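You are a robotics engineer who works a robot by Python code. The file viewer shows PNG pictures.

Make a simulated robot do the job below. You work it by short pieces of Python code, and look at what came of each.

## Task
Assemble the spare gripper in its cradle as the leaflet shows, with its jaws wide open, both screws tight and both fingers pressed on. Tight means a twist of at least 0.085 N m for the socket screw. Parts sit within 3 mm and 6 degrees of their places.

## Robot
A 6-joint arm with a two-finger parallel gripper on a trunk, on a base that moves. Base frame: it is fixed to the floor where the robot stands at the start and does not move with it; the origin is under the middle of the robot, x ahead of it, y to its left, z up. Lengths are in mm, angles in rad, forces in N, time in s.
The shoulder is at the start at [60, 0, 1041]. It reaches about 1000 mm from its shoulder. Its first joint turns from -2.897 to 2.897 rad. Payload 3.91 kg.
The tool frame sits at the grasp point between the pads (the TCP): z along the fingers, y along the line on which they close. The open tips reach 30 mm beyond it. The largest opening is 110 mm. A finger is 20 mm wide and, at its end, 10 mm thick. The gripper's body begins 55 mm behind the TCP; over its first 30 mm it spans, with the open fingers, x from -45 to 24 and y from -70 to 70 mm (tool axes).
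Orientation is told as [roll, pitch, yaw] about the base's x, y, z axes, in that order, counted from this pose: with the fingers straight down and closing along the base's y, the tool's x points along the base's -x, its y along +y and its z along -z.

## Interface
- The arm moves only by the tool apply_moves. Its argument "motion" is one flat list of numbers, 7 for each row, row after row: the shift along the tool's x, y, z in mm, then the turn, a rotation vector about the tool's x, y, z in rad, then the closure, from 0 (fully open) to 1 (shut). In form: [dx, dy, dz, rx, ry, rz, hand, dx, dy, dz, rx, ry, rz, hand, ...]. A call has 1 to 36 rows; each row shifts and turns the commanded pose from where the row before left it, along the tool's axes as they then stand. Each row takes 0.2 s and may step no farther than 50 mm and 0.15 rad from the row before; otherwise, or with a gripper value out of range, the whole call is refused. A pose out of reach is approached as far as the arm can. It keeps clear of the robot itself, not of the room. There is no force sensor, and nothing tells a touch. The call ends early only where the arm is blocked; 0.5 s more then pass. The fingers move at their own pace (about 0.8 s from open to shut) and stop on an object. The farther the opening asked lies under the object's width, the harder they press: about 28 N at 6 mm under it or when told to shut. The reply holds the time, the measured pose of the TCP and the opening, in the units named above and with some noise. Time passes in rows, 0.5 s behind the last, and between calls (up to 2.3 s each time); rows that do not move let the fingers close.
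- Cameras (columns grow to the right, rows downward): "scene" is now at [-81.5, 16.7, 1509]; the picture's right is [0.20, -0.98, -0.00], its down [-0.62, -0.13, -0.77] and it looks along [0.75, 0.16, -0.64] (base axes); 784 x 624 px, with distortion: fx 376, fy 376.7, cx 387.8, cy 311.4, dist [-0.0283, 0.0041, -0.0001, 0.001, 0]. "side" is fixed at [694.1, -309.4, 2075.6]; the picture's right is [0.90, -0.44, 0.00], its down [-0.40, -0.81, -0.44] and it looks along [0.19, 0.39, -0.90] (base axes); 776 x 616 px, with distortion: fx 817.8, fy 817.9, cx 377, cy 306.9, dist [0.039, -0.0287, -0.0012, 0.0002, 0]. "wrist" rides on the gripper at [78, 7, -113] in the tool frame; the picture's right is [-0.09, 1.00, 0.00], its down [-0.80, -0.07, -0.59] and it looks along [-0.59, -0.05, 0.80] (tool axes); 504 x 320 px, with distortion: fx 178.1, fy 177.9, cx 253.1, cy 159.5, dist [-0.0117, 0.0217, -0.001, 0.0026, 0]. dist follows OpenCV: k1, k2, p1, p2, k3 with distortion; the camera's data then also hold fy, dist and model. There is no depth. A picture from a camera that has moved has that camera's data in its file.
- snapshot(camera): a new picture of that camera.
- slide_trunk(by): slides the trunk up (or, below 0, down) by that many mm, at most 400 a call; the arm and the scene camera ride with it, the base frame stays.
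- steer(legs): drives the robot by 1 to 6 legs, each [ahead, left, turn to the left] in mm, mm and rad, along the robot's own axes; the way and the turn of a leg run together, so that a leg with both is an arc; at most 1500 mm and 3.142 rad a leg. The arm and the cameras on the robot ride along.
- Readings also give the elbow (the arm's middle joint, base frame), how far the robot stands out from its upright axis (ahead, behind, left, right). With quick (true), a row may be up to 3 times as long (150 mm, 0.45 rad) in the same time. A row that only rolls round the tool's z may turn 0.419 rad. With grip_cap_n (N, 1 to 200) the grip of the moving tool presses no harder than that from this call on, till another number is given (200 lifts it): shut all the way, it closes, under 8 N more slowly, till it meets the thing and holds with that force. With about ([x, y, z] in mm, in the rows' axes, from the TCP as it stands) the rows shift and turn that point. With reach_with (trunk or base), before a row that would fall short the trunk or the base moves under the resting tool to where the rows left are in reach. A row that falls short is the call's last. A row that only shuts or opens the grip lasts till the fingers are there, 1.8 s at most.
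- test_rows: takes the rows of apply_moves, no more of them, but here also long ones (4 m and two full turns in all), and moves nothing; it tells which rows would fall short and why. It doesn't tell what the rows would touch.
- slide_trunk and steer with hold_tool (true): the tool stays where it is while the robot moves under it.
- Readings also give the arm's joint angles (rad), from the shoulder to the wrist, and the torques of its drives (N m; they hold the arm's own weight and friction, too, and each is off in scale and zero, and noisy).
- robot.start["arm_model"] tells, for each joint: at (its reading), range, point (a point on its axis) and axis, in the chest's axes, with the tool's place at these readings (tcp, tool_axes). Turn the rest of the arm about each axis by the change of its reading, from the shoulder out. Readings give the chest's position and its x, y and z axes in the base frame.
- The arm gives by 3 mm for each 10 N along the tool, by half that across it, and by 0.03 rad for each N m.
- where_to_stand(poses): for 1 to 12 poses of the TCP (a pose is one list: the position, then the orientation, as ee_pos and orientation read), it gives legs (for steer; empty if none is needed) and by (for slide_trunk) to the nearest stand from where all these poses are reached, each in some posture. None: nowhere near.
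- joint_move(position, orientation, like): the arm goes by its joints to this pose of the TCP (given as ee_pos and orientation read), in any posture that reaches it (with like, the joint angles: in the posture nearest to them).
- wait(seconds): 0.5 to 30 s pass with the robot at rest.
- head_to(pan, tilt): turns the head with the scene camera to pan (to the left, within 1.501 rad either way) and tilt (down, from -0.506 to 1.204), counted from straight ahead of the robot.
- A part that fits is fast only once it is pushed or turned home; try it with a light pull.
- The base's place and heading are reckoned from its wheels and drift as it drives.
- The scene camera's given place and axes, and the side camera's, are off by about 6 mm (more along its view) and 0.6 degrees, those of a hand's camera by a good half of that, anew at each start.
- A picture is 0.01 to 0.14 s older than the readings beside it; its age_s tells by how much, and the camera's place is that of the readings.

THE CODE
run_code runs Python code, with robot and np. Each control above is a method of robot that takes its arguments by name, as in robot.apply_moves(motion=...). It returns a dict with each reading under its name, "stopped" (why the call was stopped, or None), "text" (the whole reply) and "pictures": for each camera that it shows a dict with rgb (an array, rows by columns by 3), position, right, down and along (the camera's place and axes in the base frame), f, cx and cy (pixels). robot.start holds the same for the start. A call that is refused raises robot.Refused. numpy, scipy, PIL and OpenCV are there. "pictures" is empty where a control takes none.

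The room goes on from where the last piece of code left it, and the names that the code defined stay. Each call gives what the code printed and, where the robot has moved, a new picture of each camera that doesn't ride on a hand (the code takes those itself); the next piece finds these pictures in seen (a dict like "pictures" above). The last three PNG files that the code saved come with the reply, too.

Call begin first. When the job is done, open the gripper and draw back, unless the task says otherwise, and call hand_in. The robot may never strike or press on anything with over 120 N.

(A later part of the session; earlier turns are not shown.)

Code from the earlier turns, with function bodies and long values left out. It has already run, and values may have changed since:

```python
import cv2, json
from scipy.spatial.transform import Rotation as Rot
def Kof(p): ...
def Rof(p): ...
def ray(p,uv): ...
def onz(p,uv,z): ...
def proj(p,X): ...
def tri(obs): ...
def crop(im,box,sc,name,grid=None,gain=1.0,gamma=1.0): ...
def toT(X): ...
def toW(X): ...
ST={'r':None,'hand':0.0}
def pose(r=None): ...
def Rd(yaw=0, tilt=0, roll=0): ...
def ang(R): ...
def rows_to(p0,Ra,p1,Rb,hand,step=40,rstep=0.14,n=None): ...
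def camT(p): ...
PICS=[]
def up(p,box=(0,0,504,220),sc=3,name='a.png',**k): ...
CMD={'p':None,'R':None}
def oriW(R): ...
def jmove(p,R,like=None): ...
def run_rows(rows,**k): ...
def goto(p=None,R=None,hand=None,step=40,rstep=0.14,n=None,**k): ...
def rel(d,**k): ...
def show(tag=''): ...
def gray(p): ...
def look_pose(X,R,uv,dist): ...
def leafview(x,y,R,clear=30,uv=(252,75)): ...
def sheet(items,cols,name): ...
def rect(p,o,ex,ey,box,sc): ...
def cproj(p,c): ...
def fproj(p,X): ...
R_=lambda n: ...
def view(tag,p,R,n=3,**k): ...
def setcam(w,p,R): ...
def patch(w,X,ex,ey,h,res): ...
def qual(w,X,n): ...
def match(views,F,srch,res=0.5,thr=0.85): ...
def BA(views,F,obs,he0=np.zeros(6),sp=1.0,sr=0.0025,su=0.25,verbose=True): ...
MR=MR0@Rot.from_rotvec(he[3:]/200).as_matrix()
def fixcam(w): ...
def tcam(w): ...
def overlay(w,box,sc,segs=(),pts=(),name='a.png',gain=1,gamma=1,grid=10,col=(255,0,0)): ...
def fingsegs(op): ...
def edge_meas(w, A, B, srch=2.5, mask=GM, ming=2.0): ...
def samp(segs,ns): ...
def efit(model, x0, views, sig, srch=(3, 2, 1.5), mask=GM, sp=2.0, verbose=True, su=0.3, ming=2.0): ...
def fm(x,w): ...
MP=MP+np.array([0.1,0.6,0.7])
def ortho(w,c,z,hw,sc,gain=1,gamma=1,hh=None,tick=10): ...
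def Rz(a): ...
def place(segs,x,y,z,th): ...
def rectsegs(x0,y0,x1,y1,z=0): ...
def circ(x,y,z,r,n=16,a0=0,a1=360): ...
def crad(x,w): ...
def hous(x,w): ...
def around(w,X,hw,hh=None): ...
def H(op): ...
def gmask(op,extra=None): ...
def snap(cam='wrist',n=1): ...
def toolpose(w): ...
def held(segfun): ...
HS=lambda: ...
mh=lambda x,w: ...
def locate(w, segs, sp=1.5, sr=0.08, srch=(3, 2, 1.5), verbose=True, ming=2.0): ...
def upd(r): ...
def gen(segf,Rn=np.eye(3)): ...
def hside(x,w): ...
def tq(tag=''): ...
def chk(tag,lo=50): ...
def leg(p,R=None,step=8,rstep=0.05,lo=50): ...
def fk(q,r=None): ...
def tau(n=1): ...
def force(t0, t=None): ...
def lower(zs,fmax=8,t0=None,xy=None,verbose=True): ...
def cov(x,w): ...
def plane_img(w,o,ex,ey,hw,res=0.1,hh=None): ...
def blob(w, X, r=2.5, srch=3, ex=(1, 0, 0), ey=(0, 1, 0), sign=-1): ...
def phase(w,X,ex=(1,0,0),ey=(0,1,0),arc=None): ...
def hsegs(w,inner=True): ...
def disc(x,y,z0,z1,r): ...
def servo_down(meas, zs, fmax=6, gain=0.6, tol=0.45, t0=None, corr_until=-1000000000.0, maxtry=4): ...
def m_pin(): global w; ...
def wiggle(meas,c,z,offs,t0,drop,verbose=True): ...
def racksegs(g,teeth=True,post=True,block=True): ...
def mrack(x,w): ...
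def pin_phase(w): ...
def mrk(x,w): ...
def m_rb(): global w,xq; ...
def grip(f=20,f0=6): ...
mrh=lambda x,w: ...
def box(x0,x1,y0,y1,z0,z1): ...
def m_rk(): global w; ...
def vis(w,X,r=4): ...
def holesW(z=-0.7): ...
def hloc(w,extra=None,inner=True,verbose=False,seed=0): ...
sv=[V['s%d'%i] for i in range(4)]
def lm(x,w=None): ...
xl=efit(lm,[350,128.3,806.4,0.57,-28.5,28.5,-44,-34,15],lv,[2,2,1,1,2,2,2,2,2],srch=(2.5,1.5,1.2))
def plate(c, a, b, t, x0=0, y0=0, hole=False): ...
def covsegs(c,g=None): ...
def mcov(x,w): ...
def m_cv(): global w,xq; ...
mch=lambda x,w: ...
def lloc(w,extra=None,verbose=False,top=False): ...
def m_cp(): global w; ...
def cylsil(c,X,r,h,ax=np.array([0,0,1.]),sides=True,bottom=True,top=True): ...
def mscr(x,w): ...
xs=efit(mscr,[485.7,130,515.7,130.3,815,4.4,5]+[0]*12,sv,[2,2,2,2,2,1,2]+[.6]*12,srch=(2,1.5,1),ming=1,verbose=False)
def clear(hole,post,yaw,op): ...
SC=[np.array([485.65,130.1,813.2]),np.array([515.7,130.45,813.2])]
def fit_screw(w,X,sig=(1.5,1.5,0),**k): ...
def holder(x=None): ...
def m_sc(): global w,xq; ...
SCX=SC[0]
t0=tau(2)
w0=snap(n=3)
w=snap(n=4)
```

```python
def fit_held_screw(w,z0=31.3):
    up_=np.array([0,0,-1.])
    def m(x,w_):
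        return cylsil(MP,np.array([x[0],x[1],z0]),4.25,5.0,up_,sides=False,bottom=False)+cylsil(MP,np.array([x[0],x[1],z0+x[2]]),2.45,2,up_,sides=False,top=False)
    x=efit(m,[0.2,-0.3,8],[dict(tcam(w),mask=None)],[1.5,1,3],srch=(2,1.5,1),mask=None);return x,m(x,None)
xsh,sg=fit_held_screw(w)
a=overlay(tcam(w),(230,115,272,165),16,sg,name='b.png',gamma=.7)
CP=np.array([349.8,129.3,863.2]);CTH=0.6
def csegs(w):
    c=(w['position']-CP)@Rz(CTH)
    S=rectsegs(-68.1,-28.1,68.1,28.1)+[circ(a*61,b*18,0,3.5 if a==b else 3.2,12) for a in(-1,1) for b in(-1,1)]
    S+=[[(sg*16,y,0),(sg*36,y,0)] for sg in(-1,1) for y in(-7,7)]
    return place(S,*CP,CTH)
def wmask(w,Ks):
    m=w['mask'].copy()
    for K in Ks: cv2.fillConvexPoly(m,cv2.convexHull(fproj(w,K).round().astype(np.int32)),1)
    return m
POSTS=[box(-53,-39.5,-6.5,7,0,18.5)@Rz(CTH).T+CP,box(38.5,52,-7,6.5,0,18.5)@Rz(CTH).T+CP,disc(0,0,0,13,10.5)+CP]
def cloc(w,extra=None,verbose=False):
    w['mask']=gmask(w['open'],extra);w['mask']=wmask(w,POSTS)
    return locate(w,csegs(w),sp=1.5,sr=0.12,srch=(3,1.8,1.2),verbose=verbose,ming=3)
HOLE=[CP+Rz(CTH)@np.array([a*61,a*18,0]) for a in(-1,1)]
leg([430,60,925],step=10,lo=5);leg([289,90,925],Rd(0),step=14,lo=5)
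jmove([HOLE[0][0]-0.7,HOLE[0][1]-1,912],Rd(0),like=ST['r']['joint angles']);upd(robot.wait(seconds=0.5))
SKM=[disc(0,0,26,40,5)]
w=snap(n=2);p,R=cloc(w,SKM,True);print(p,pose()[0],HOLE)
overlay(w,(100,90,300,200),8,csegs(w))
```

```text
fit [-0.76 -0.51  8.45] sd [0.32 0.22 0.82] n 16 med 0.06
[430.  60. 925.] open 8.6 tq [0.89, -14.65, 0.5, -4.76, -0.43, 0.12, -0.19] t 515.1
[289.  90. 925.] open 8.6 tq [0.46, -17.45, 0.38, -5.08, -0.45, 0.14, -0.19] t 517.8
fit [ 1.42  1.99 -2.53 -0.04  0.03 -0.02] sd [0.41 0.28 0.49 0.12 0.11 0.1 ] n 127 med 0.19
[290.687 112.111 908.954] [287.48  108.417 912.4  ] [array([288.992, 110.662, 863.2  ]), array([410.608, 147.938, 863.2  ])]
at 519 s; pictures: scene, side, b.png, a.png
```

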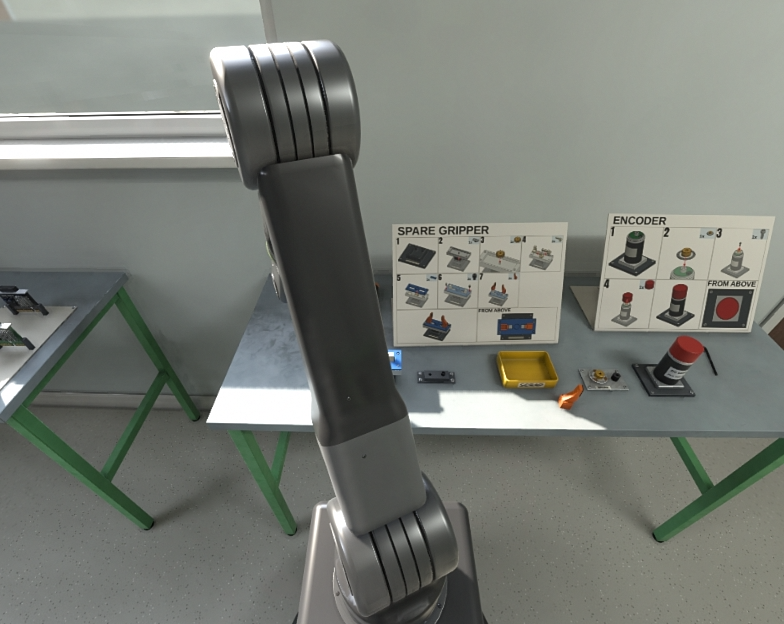

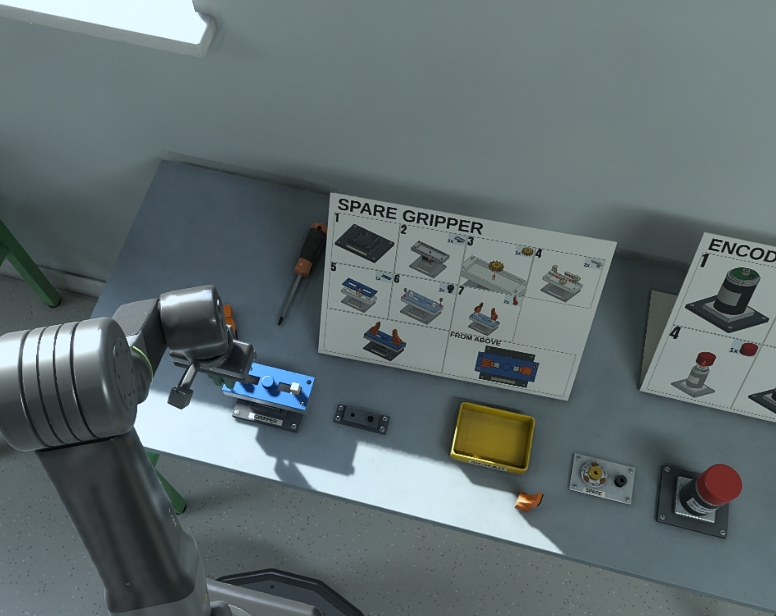

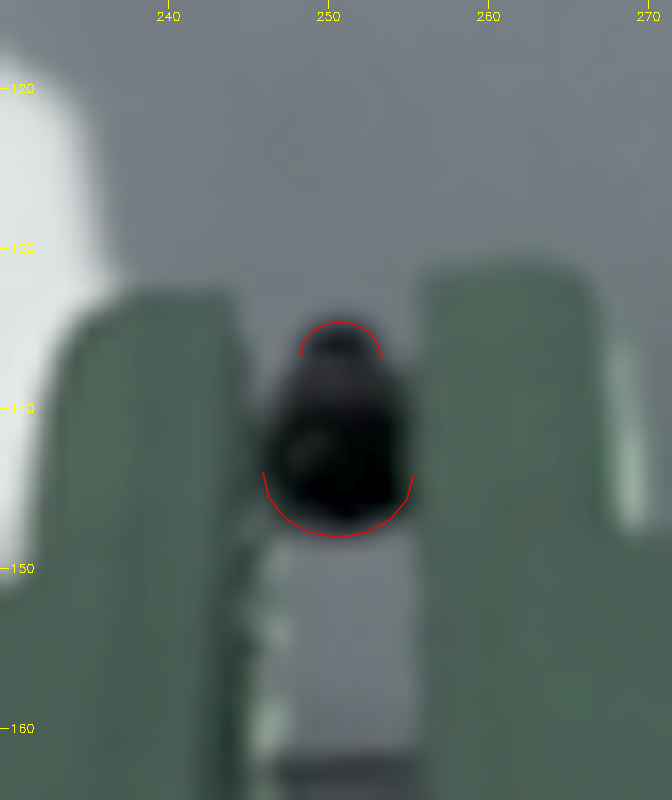

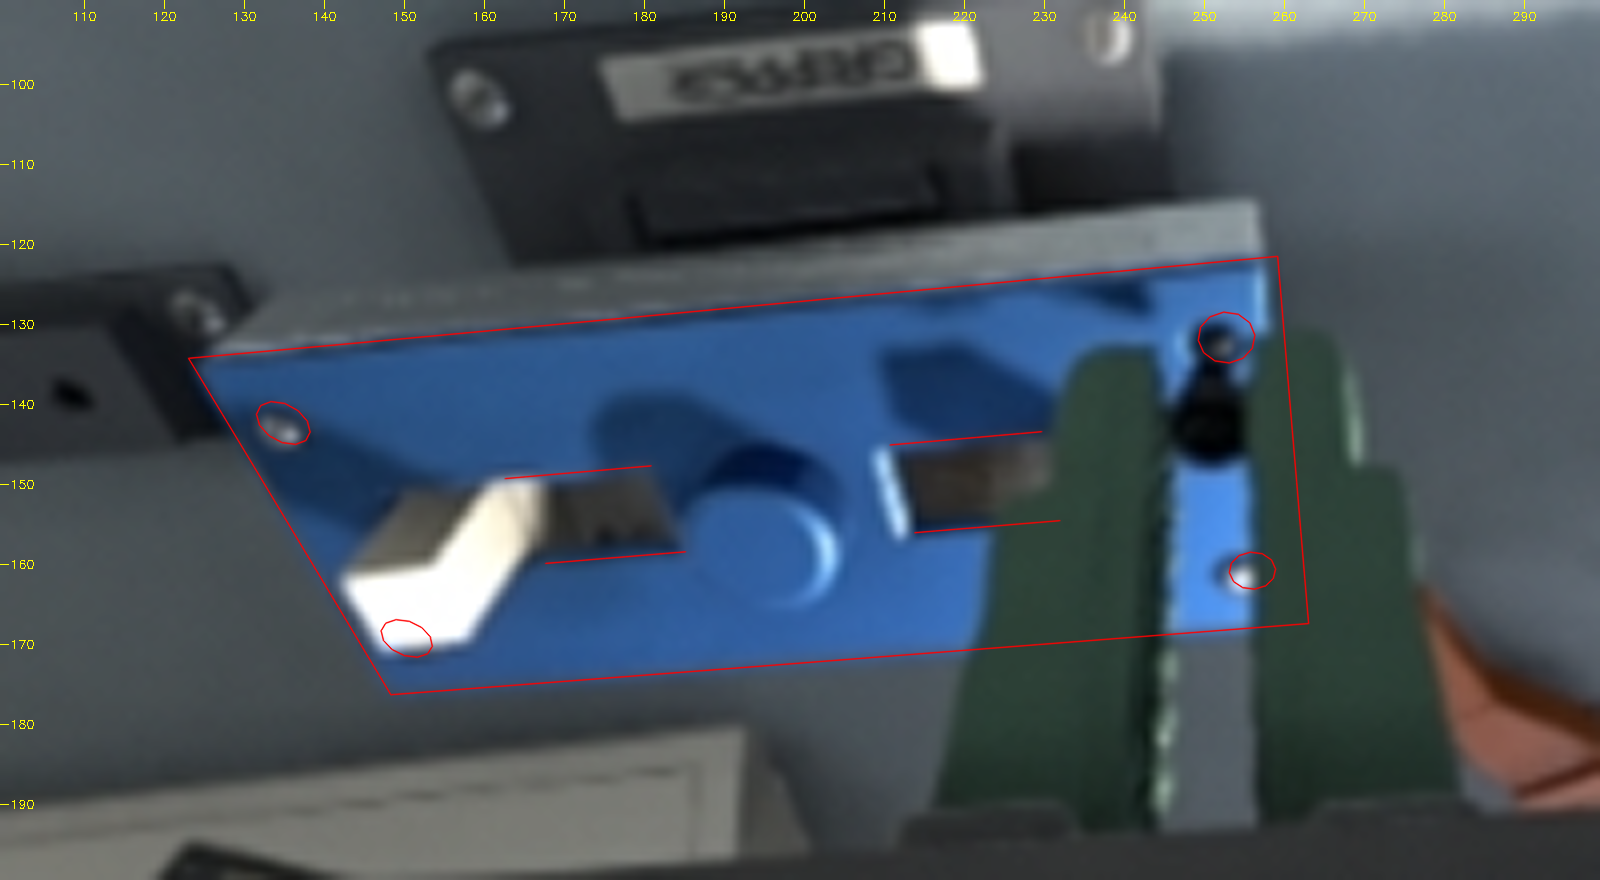

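```python
def csegs(w):
    c=(w['position']-CP)@Rz(CTH)
    S=plate(c,68.1,28.1,3.3)+[circ(a*61,b*18,-.3,3.4 if a==b else 3.1,12) for a in(-1,1) for b in(-1,1)]
    for a in(-1,1):
        for b in(-1,1):
            zx=-3.3 if c[0]*a>68 else 0
            S+=[[(a*68.1,b*27.5,zx),(a*68.1,b*17,zx)]]*2
    return place(S,*CP,CTH)
def locate(w,segs,sp=1.5,sr=0.08,srch=(3,2,1.5),verbose=True,ming=2.0,sz=None):
    p0,Rt=toolpose(w)
    def m(x,w_):
        R=Rot.from_rotvec(np.radians(x[3:6])).as_matrix()
        return [(np.array(s_,float)-p0-x[:3])@R+p0 for s_ in segs]
    x=efit(m,np.zeros(6),[w],[sp,sp,sz or sp]+[sr]*3,srch=srch,verbose=verbose,ming=ming)
    R=Rot.from_rotvec(np.radians(x[3:6])).as_matrix()@Rt;p=p0+x[:3];setcam(w,p+R@MP,R@MR);return p,R
BODY=box(-68.5,68.5,-28.5,28.5,-21,0)@Rz(CTH).T+CP
def cloc(w,extra=None,verbose=False):
    w['mask']=gmask(w['open'],extra);m0=wmask(w,POSTS)
    # first the cradle's front (hidden parts masked), then the cover
    w['mask']=wmask(w,[BODY]);locate(w,lm(xl)[:-1],sp=1.5,sr=0.02,sz=0.3,srch=(3,1.5),verbose=verbose,ming=3)
    w['mask']=m0
    return locate(w,csegs(w),sp=0.8,sr=0.08,sz=0.6,srch=(1.8,1.2),verbose=verbose,ming=3)
w=snap(n=2);p,R=cloc(w,SKM,True);print(p,pose()[0])
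overlay(w,(100,80,300,200),8,csegs(w)+lm(xl))
```

```text
fit [-0.89  0.59 -0.02  0.   -0.    0.  ] sd [0.21 0.14 0.28 0.02 0.02 0.02] n 111 med 0.3
fit [ 0.25 -1.   -0.14  0.01  0.    0.01] sd [0.23 0.2  0.3  0.08 0.08 0.07] n 122 med 0.18
[288.628 109.716 911.328] [287.48  108.417 912.4  ]
at 519 s; pictures: a.png
```

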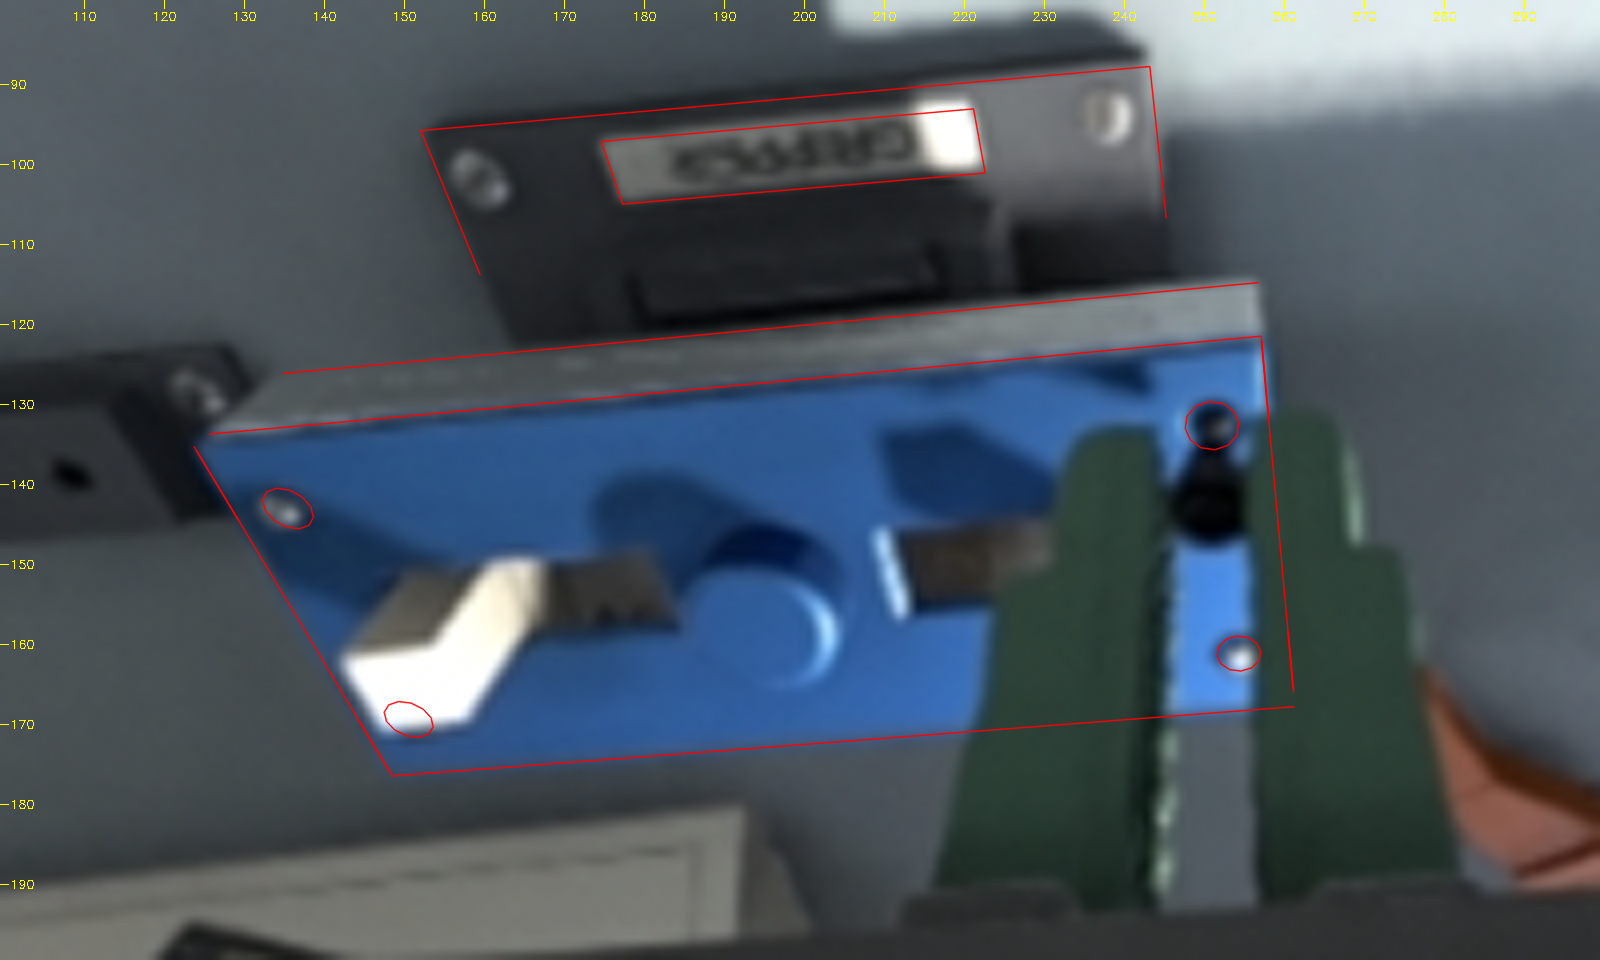

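```python
sc_t=np.array([-0.4,-0.45,39.5]);HI=0
def m_sh():
    global w
    w=snap();p,R=cloc(w,SKM);return p+R@sc_t-HOLE[HI]
goto([288.3,110.2,908],step=3);t0=tau(2)
servo_down(m_sh,np.arange(906,892,-1.),t0=t0,corr_until=-2,fmax=3.0,maxtry=3)
overlay(w,(200,100,300,180),10,csegs(w))
```

```text
cmd [289.2 109.9 906. ] e [ 0.16 -0.16  2.56] F [-0.4 -0.3  1.4] op 8.5 k 1
cmd [289.  109.4 905. ] e [-0.16  0.24  1.57] F [-0.5  0.4 -0.2] op 8.5 k 3
cmd [287.7 109.8 904. ] e [ 0.19 -0.53  2.19] F [-0.2  0.6 -0.8] op 8.5 k 3
cmd [288.6 111.2 903. ] e [-0.07  0.84  1.15] F [-0.1  0.1  0.6] op 8.5 k 3
cmd [288.7 110.7 902. ] e [ 0.25  0.44 -0.16] F [-0.2 -0.1  1. ] op 8.6 k 0
cmd [288.5 110.4 901. ] e [-0.28  0.37 -1.24] F [0.  0.1 1.5] op 8.5 k 0
cmd [288.7 110.2 900. ] e [ 0.05  0.28 -2.42] F [1.2 0.2 1.1] op 8.8 k 0
cmd [288.7 110.2 899. ] e [-0.3  -0.27 -3.28] F [1.5 0.2 1.3] op 8.9 k 0
cmd [288.7 110.2 898. ] e [-0.3  -0.22 -3.37] F [-1.9 -2.4  5.9] op 8.8 k 0
at 529 s; pictures: scene, side, a.png
```

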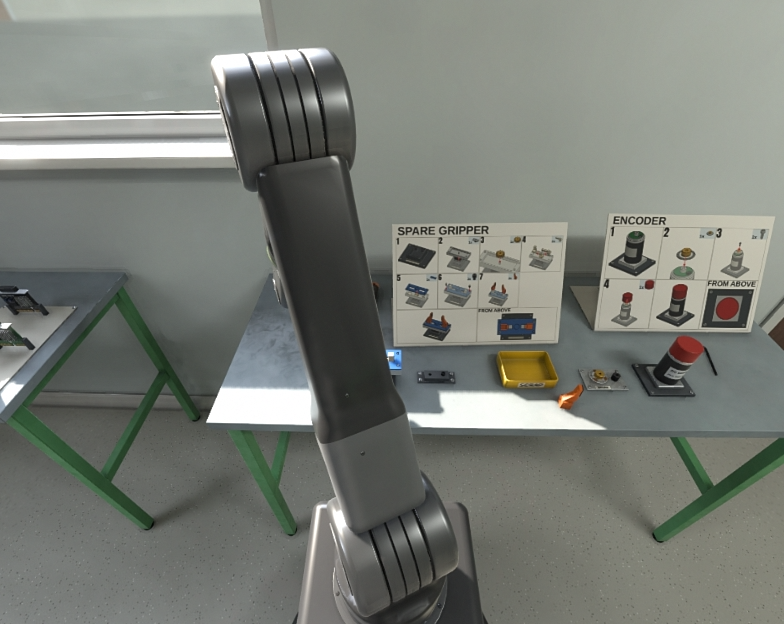

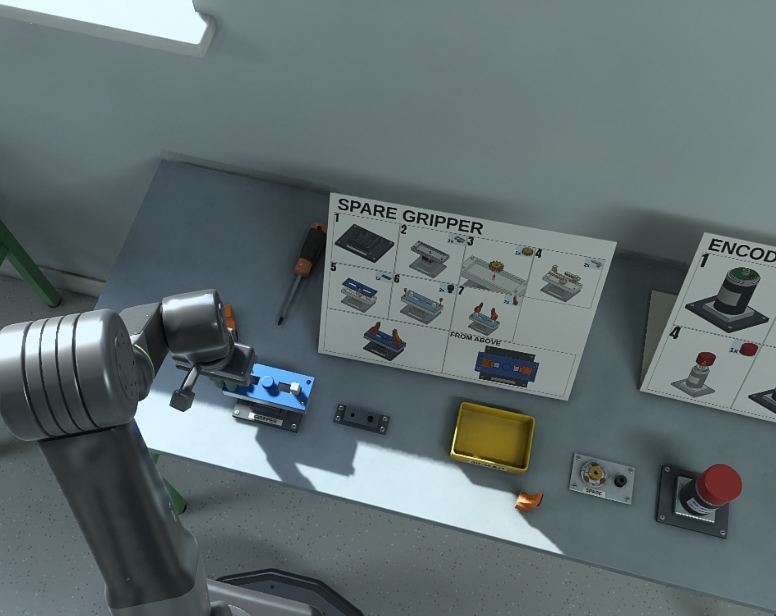

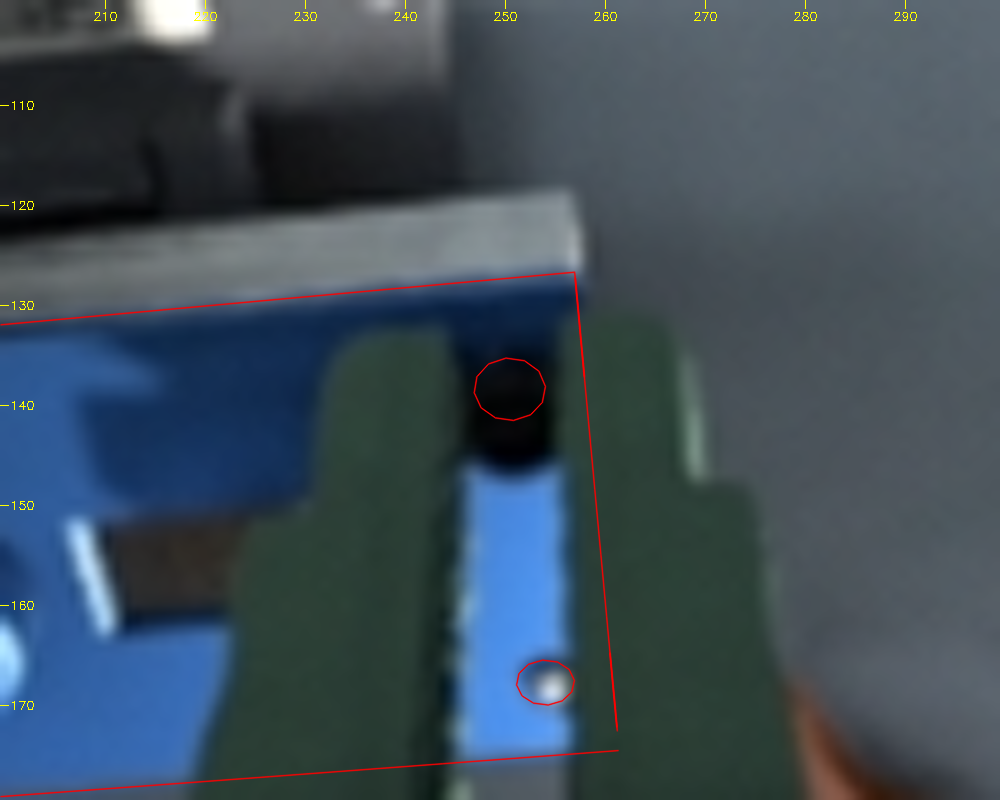

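```python
def t7(): return ST['r']['joint torques'][6]
def turn_to(yaw,rstep=0.1): return goto(R=Rd(yaw),rstep=rstep)
goto([288.5,109.9,898.3],step=3)
for y in (-15,-30,-45,-60,-73):
    turn_to(y);e=m_sh();print(y,e.round(2),force(t0).round(1),'t7',t7(),ST['r']['opening'],pose()[0].round(1))
overlay(w,(170,80,330,200),7,csegs(w))
```

```text
-15 [ 0.1   0.2  -4.01] [1.  0.6 1.8] t7 -0.16 8.8 [288.5 109.7 898.9]
-30 [ 0.34  1.02 -4.46] [ 0.3 -2.1  2.6] t7 -0.17 8.8 [287.9 110.4 899.2]
-45 [ 0.65  0.88 -4.32] [ 1.4 -0.6  0.9] t7 -0.13 8.8 [287.9 110.2 899. ]
-60 [ 0.97  0.59 -4.45] [-1.1 -1.3  1.9] t7 -0.16 8.8 [288.3 110.2 899.2]
-73 [ 0.58  0.   -4.11] [1.3 0.5 1.9] t7 -0.13 8.8 [288.2 110.1 899. ]
at 534 s; pictures: scene, side, a.png
```

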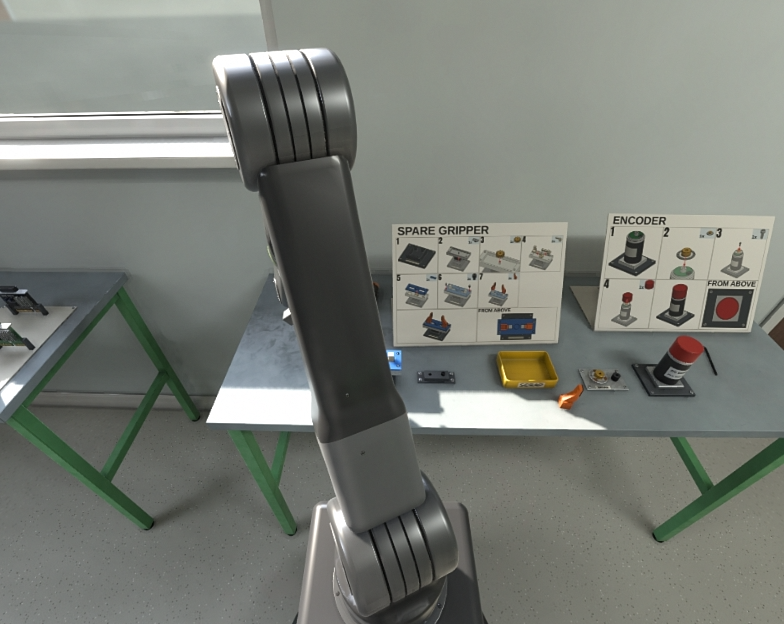

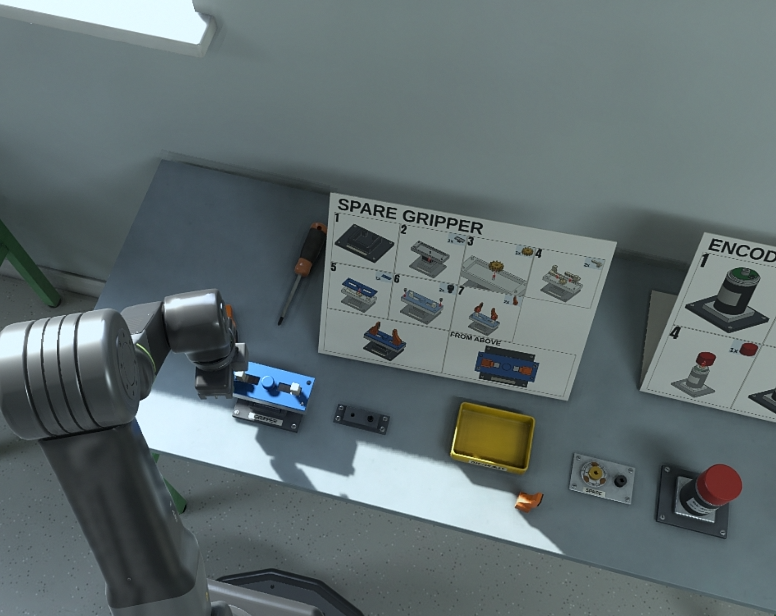

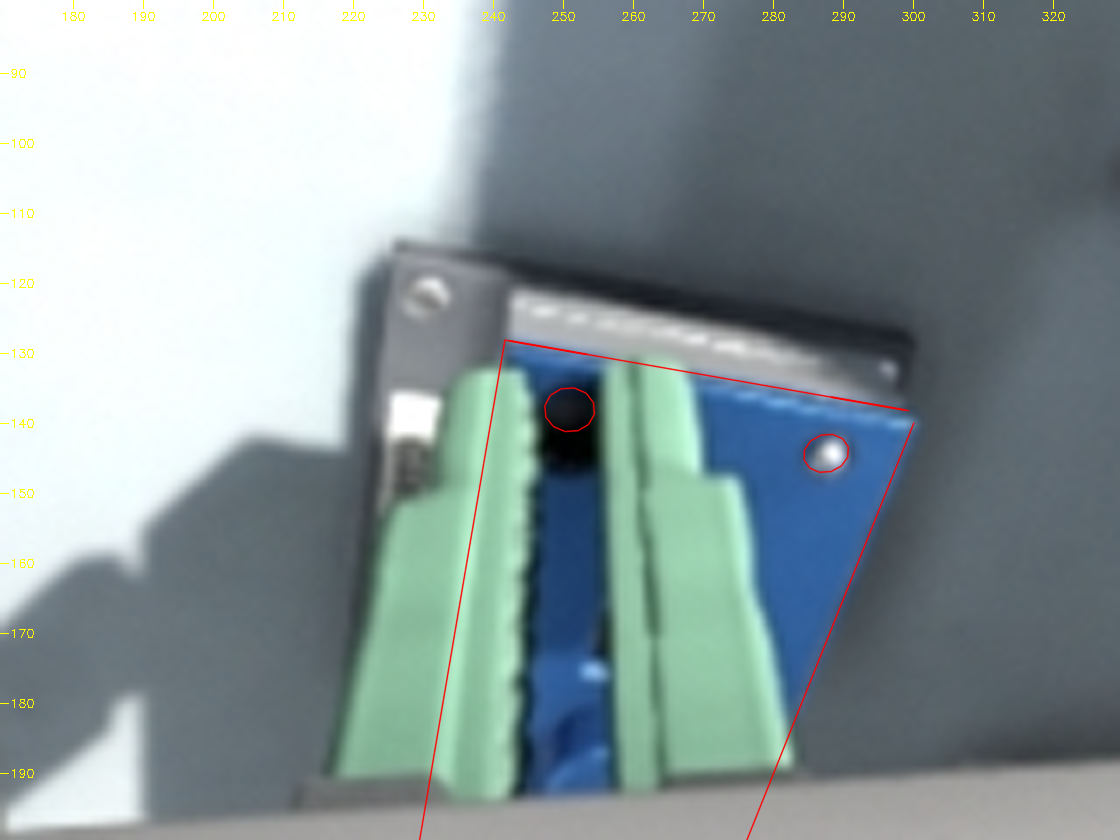

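```python
for z in (897.3,896.5,898,899.5,900.5,901.5):
    goto([288.5,109.9,z],step=3);e=m_sh();print(z,e.round(2),force(t0).round(1),pose()[0].round(1))
```

```text
897.3 [ 0.6  -0.08 -4.12] [1.2 0.3 2.1] [288.2 110.1 898.9]
896.5 [ 0.62 -0.08 -4.16] [-1.8 -0.   6.9] [288.2 110.1 898.9]
898 [ 0.62 -0.1  -4.18] [ 1.9  1.6 -0.1] [288.1 110.  898.8]
899.5 [ 0.43 -0.58 -3.39] [1.6 1.2 0.2] [288.  111.1 899.8]
900.5 [ 0.31 -0.56 -3.17] [ 1.5  1.5 -4.9] [288.2 111.1 900.1]
901.5 [ 0.13 -0.76 -2.61] [ 2.8  1.2 -5.1] [289.4 108.8 900.6]
at 537 s; pictures: scene, side
```

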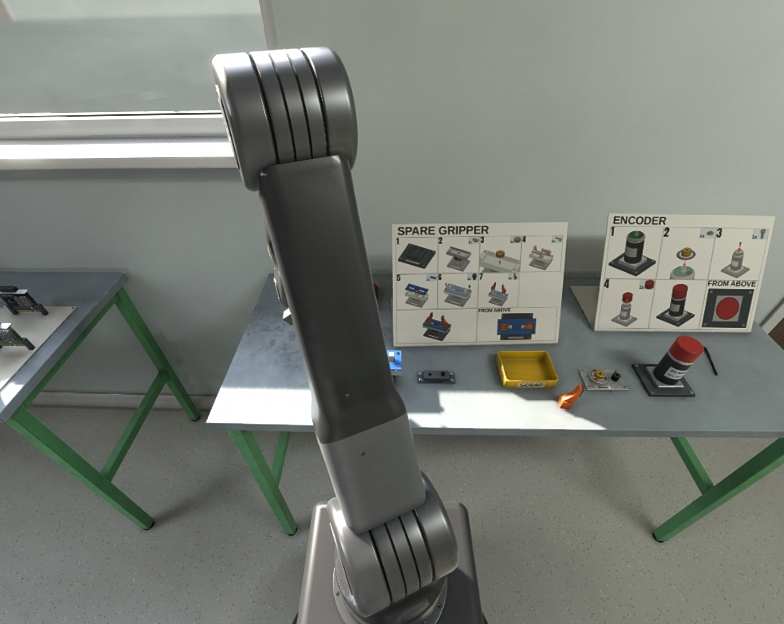

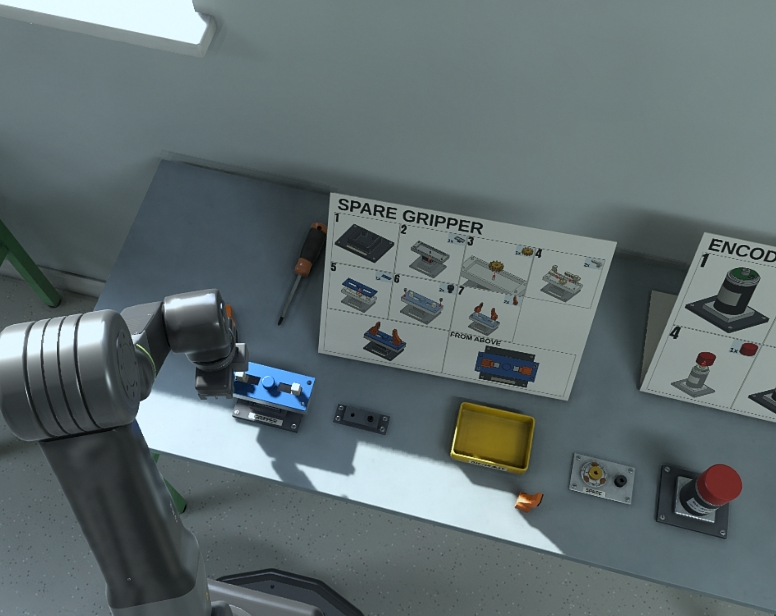

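```python
goto([288.5,109.9,898.5],step=3); print(m_sh(),force(t0))
goto(hand=H(15)); upd(robot.wait(seconds=0.5)); turn_to(-35,0.2)
goto([288.5,109.9,895.2],step=2); 
def head_fit(w,X,z0):
    m=lambda x,w_:cylsil(w_['position'],np.array([X[0]+x[0],X[1]+x[1],x[2]]),4.3,5.0,sides=False,bottom=False)+cylsil(w_['position'],np.array([X[0]+x[0],X[1]+x[1],x[2]]),4.3,5.0,top=False,bottom=False)
    x=efit(m,[0,0,z0],[dict(w,mask=None)],[.15,.15,3],srch=(2.5,1.5,1),verbose=False,mask=None);return x,m(x,w)
w=snap(n=2);p,R=cloc(w,SKM);x,sg=head_fit(w,HOLE[0],867);print('tool-hole',(p-HOLE[0]).round(2),'head gap',x[2]-CP[2],force(t0))
overlay(w,(215,110,290,175),14,sg+csegs(w),gamma=.8)
```

```text
[ 0.304 -0.4   -3.342] [-1.132 -1.777  3.765]
tool-hole [-1.11  0.31 32.45] head gap 5.70715712669039 [0.66  0.538 1.128]
at 541 s; pictures: scene, side, a.png
```

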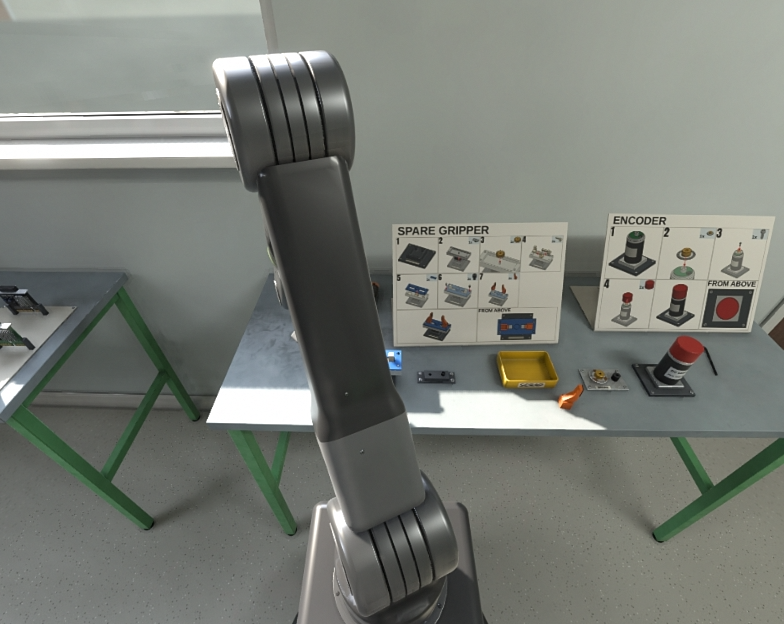

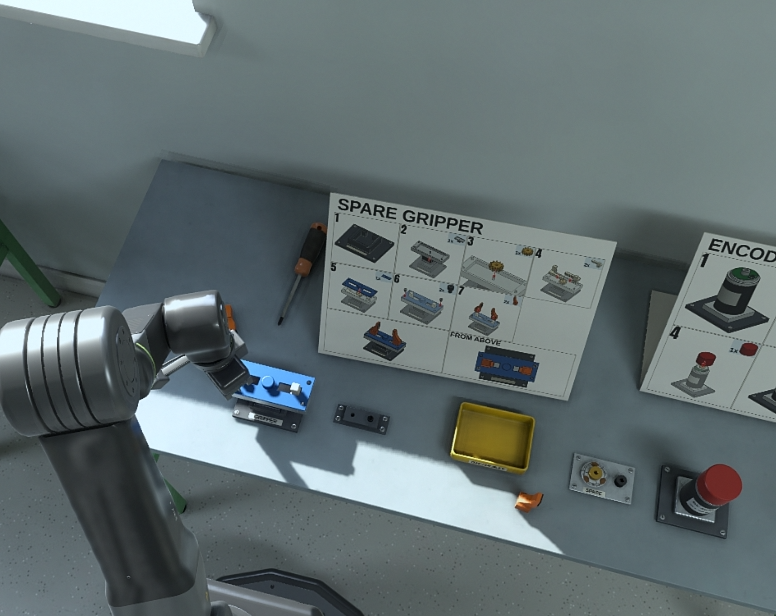

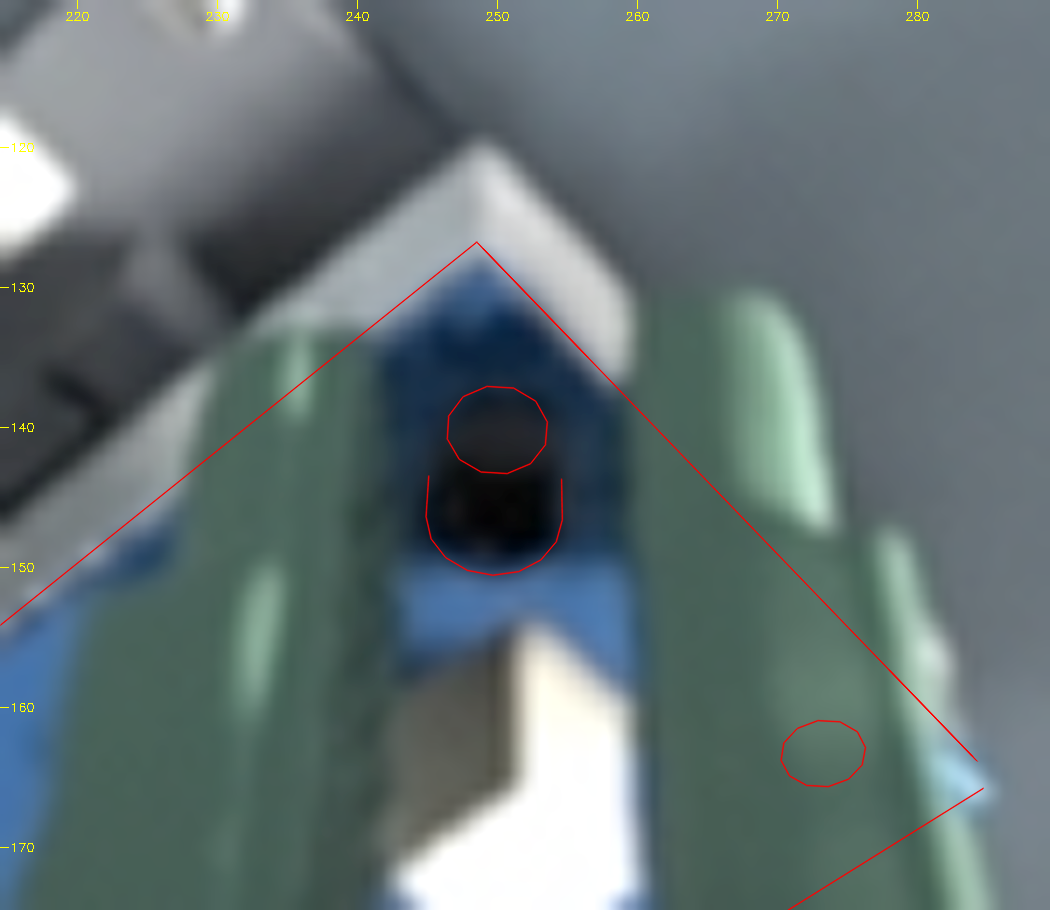

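```python
Y0,Y1=0,-74
def stroke(push=0.6,meas=True,n7=1):
    global w
    goto(hand=H(15)); turn_to(Y0,0.3); b=t7()
    g=None
    if meas:
        w=snap(n=2);p,R=cloc(w,SKM);x,sg=head_fit(w,HOLE[HI],GAP[0]+CP[2]);g=x[2]-CP[2];GAP[0]=g;d=p+R@np.array([0,-0.3,30])-HOLE[HI]
    goto(hand=1.0,grip_cap_n=200);op=ST['r']['opening']
    if push: rel([0,0,-push])
    f0=force(t0)
    turn_to(Y1,0.12);T=[t7()]
    for i in range(n7-1): upd(robot.wait(seconds=0.5));T.append(t7())
    f=force(t0)
    if push: rel([0,0,push])
    print('gap',None if g is None else round(g,2),'d',d.round(1) if meas else '','op',op,ST['r']['opening'],'F',f0.round(1),f.round(1),'t7',b,'->',round(np.mean(T),3))
    return np.mean(T)
GAP=[5.0]
goto([289.1,109.8,895.0],step=2)
for i in range(6): stroke()
goto(hand=H(15)); turn_to(Y0,0.3)
w=snap(n=2);p,R=cloc(w,SKM);x,sg=head_fit(w,HOLE[0],GAP[0]+CP[2]);print('head gap',x[2]-CP[2])
overlay(w,(215,110,290,175),14,sg+csegs(w),gamma=.8)
```

```text
gap 4.23 d [ 0.7 -0.9  1.4] op 8.4 8.4 F [-2.3 -2.3  2.5] [-1.4  0.8  1.8] t7 -0.17 -> -0.15
gap 3.95 d [-0.6  0.2  3. ] op 8.9 8.8 F [-2.1 -0.   2.7] [-2.2  0.8  0.9] t7 -0.1 -> -0.14
gap 4.22 d [1.  0.1 2.2] op 9.0 8.9 F [-0.8  0.2 -0.3] [0.9 1.  1.3] t7 -0.17 -> -0.13
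gap 4.46 d [0.3 0.1 2.6] op 8.8 8.8 F [-2.4 -2.3  2.7] [-2.1  0.5  2.9] t7 -0.16 -> -0.13
gap 3.5 d [-0.3  1.   2.1] op 8.4 8.4 F [ 0.   0.5 -0.2] [1.9 0.3 0.4] t7 -0.12 -> -0.15
gap 2.79 d [1.  0.7 2.3] op 8.7 8.6 F [-2.1 -1.4  2.5] [ 1.1  1.4 -1.9] t7 -0.15 -> -0.19
head gap 4.029909952829485
at 581 s; pictures: scene, side, a.png
```

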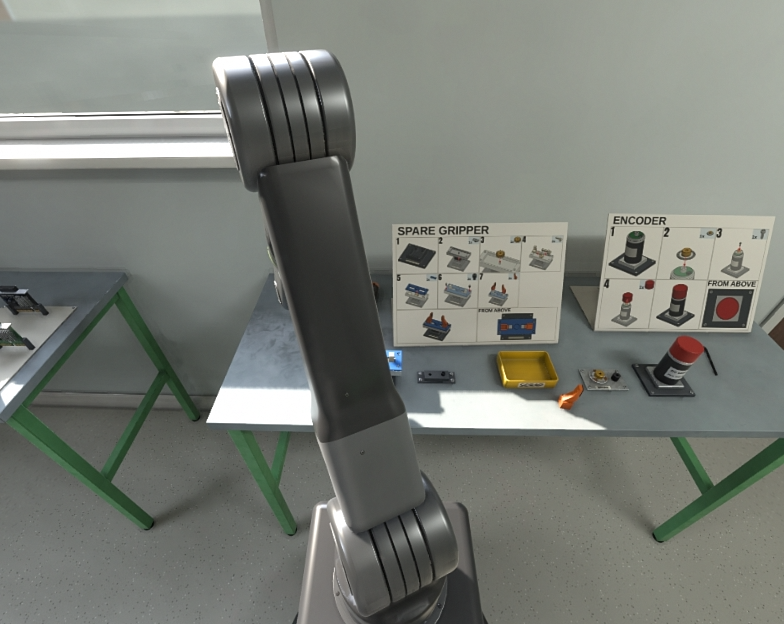

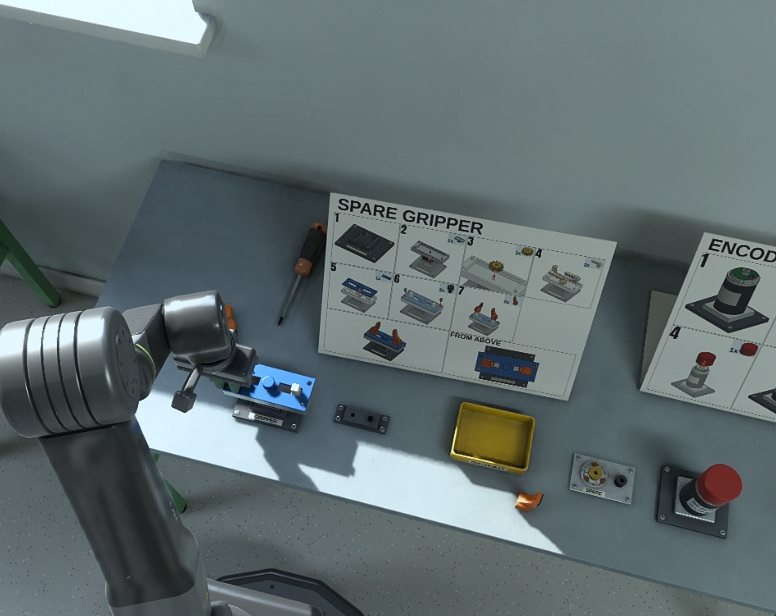

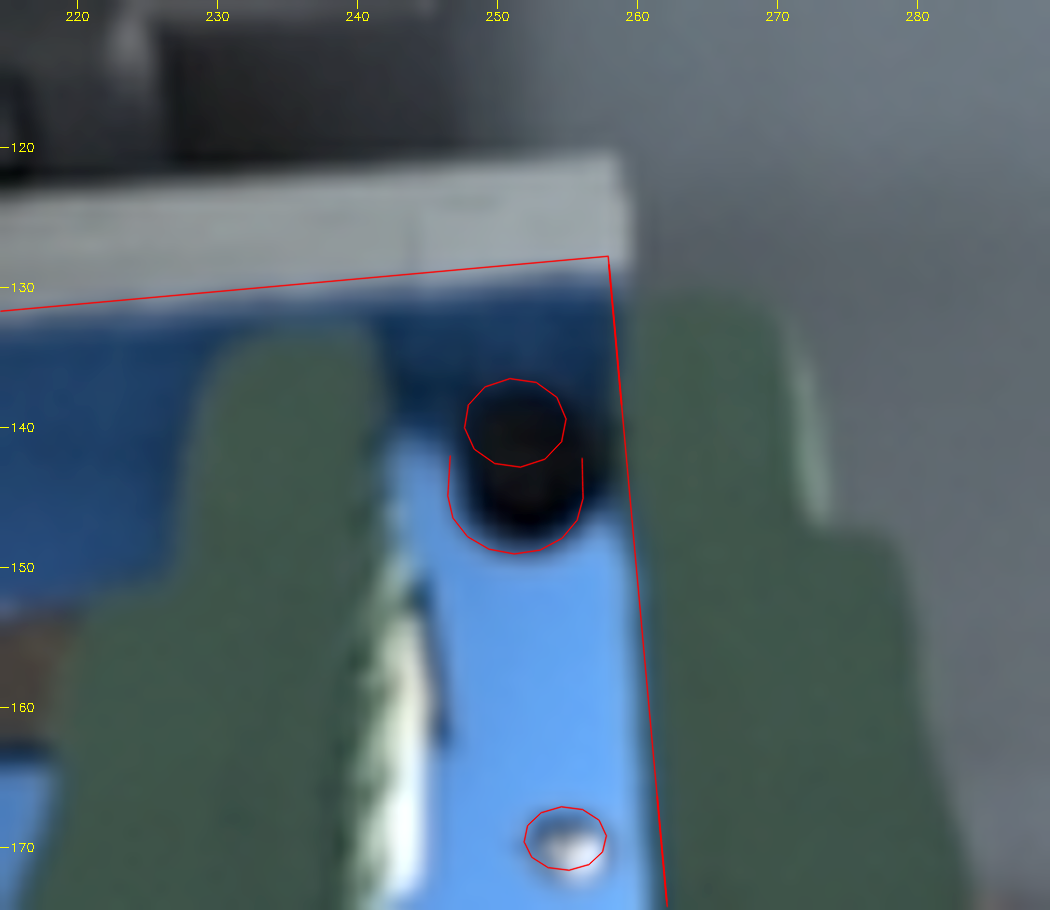

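```python
overlay(w,(90,85,290,200),8,csegs(w)+lm(xl),name='a.png')
ws=[q for q in PICS[-7:]]
sheet([crop(q['rgb'],(238,116,268,176),9,None,5) for q in ws],7,'b.png')
```

```text
at 581 s; pictures: a.png, b.png
```

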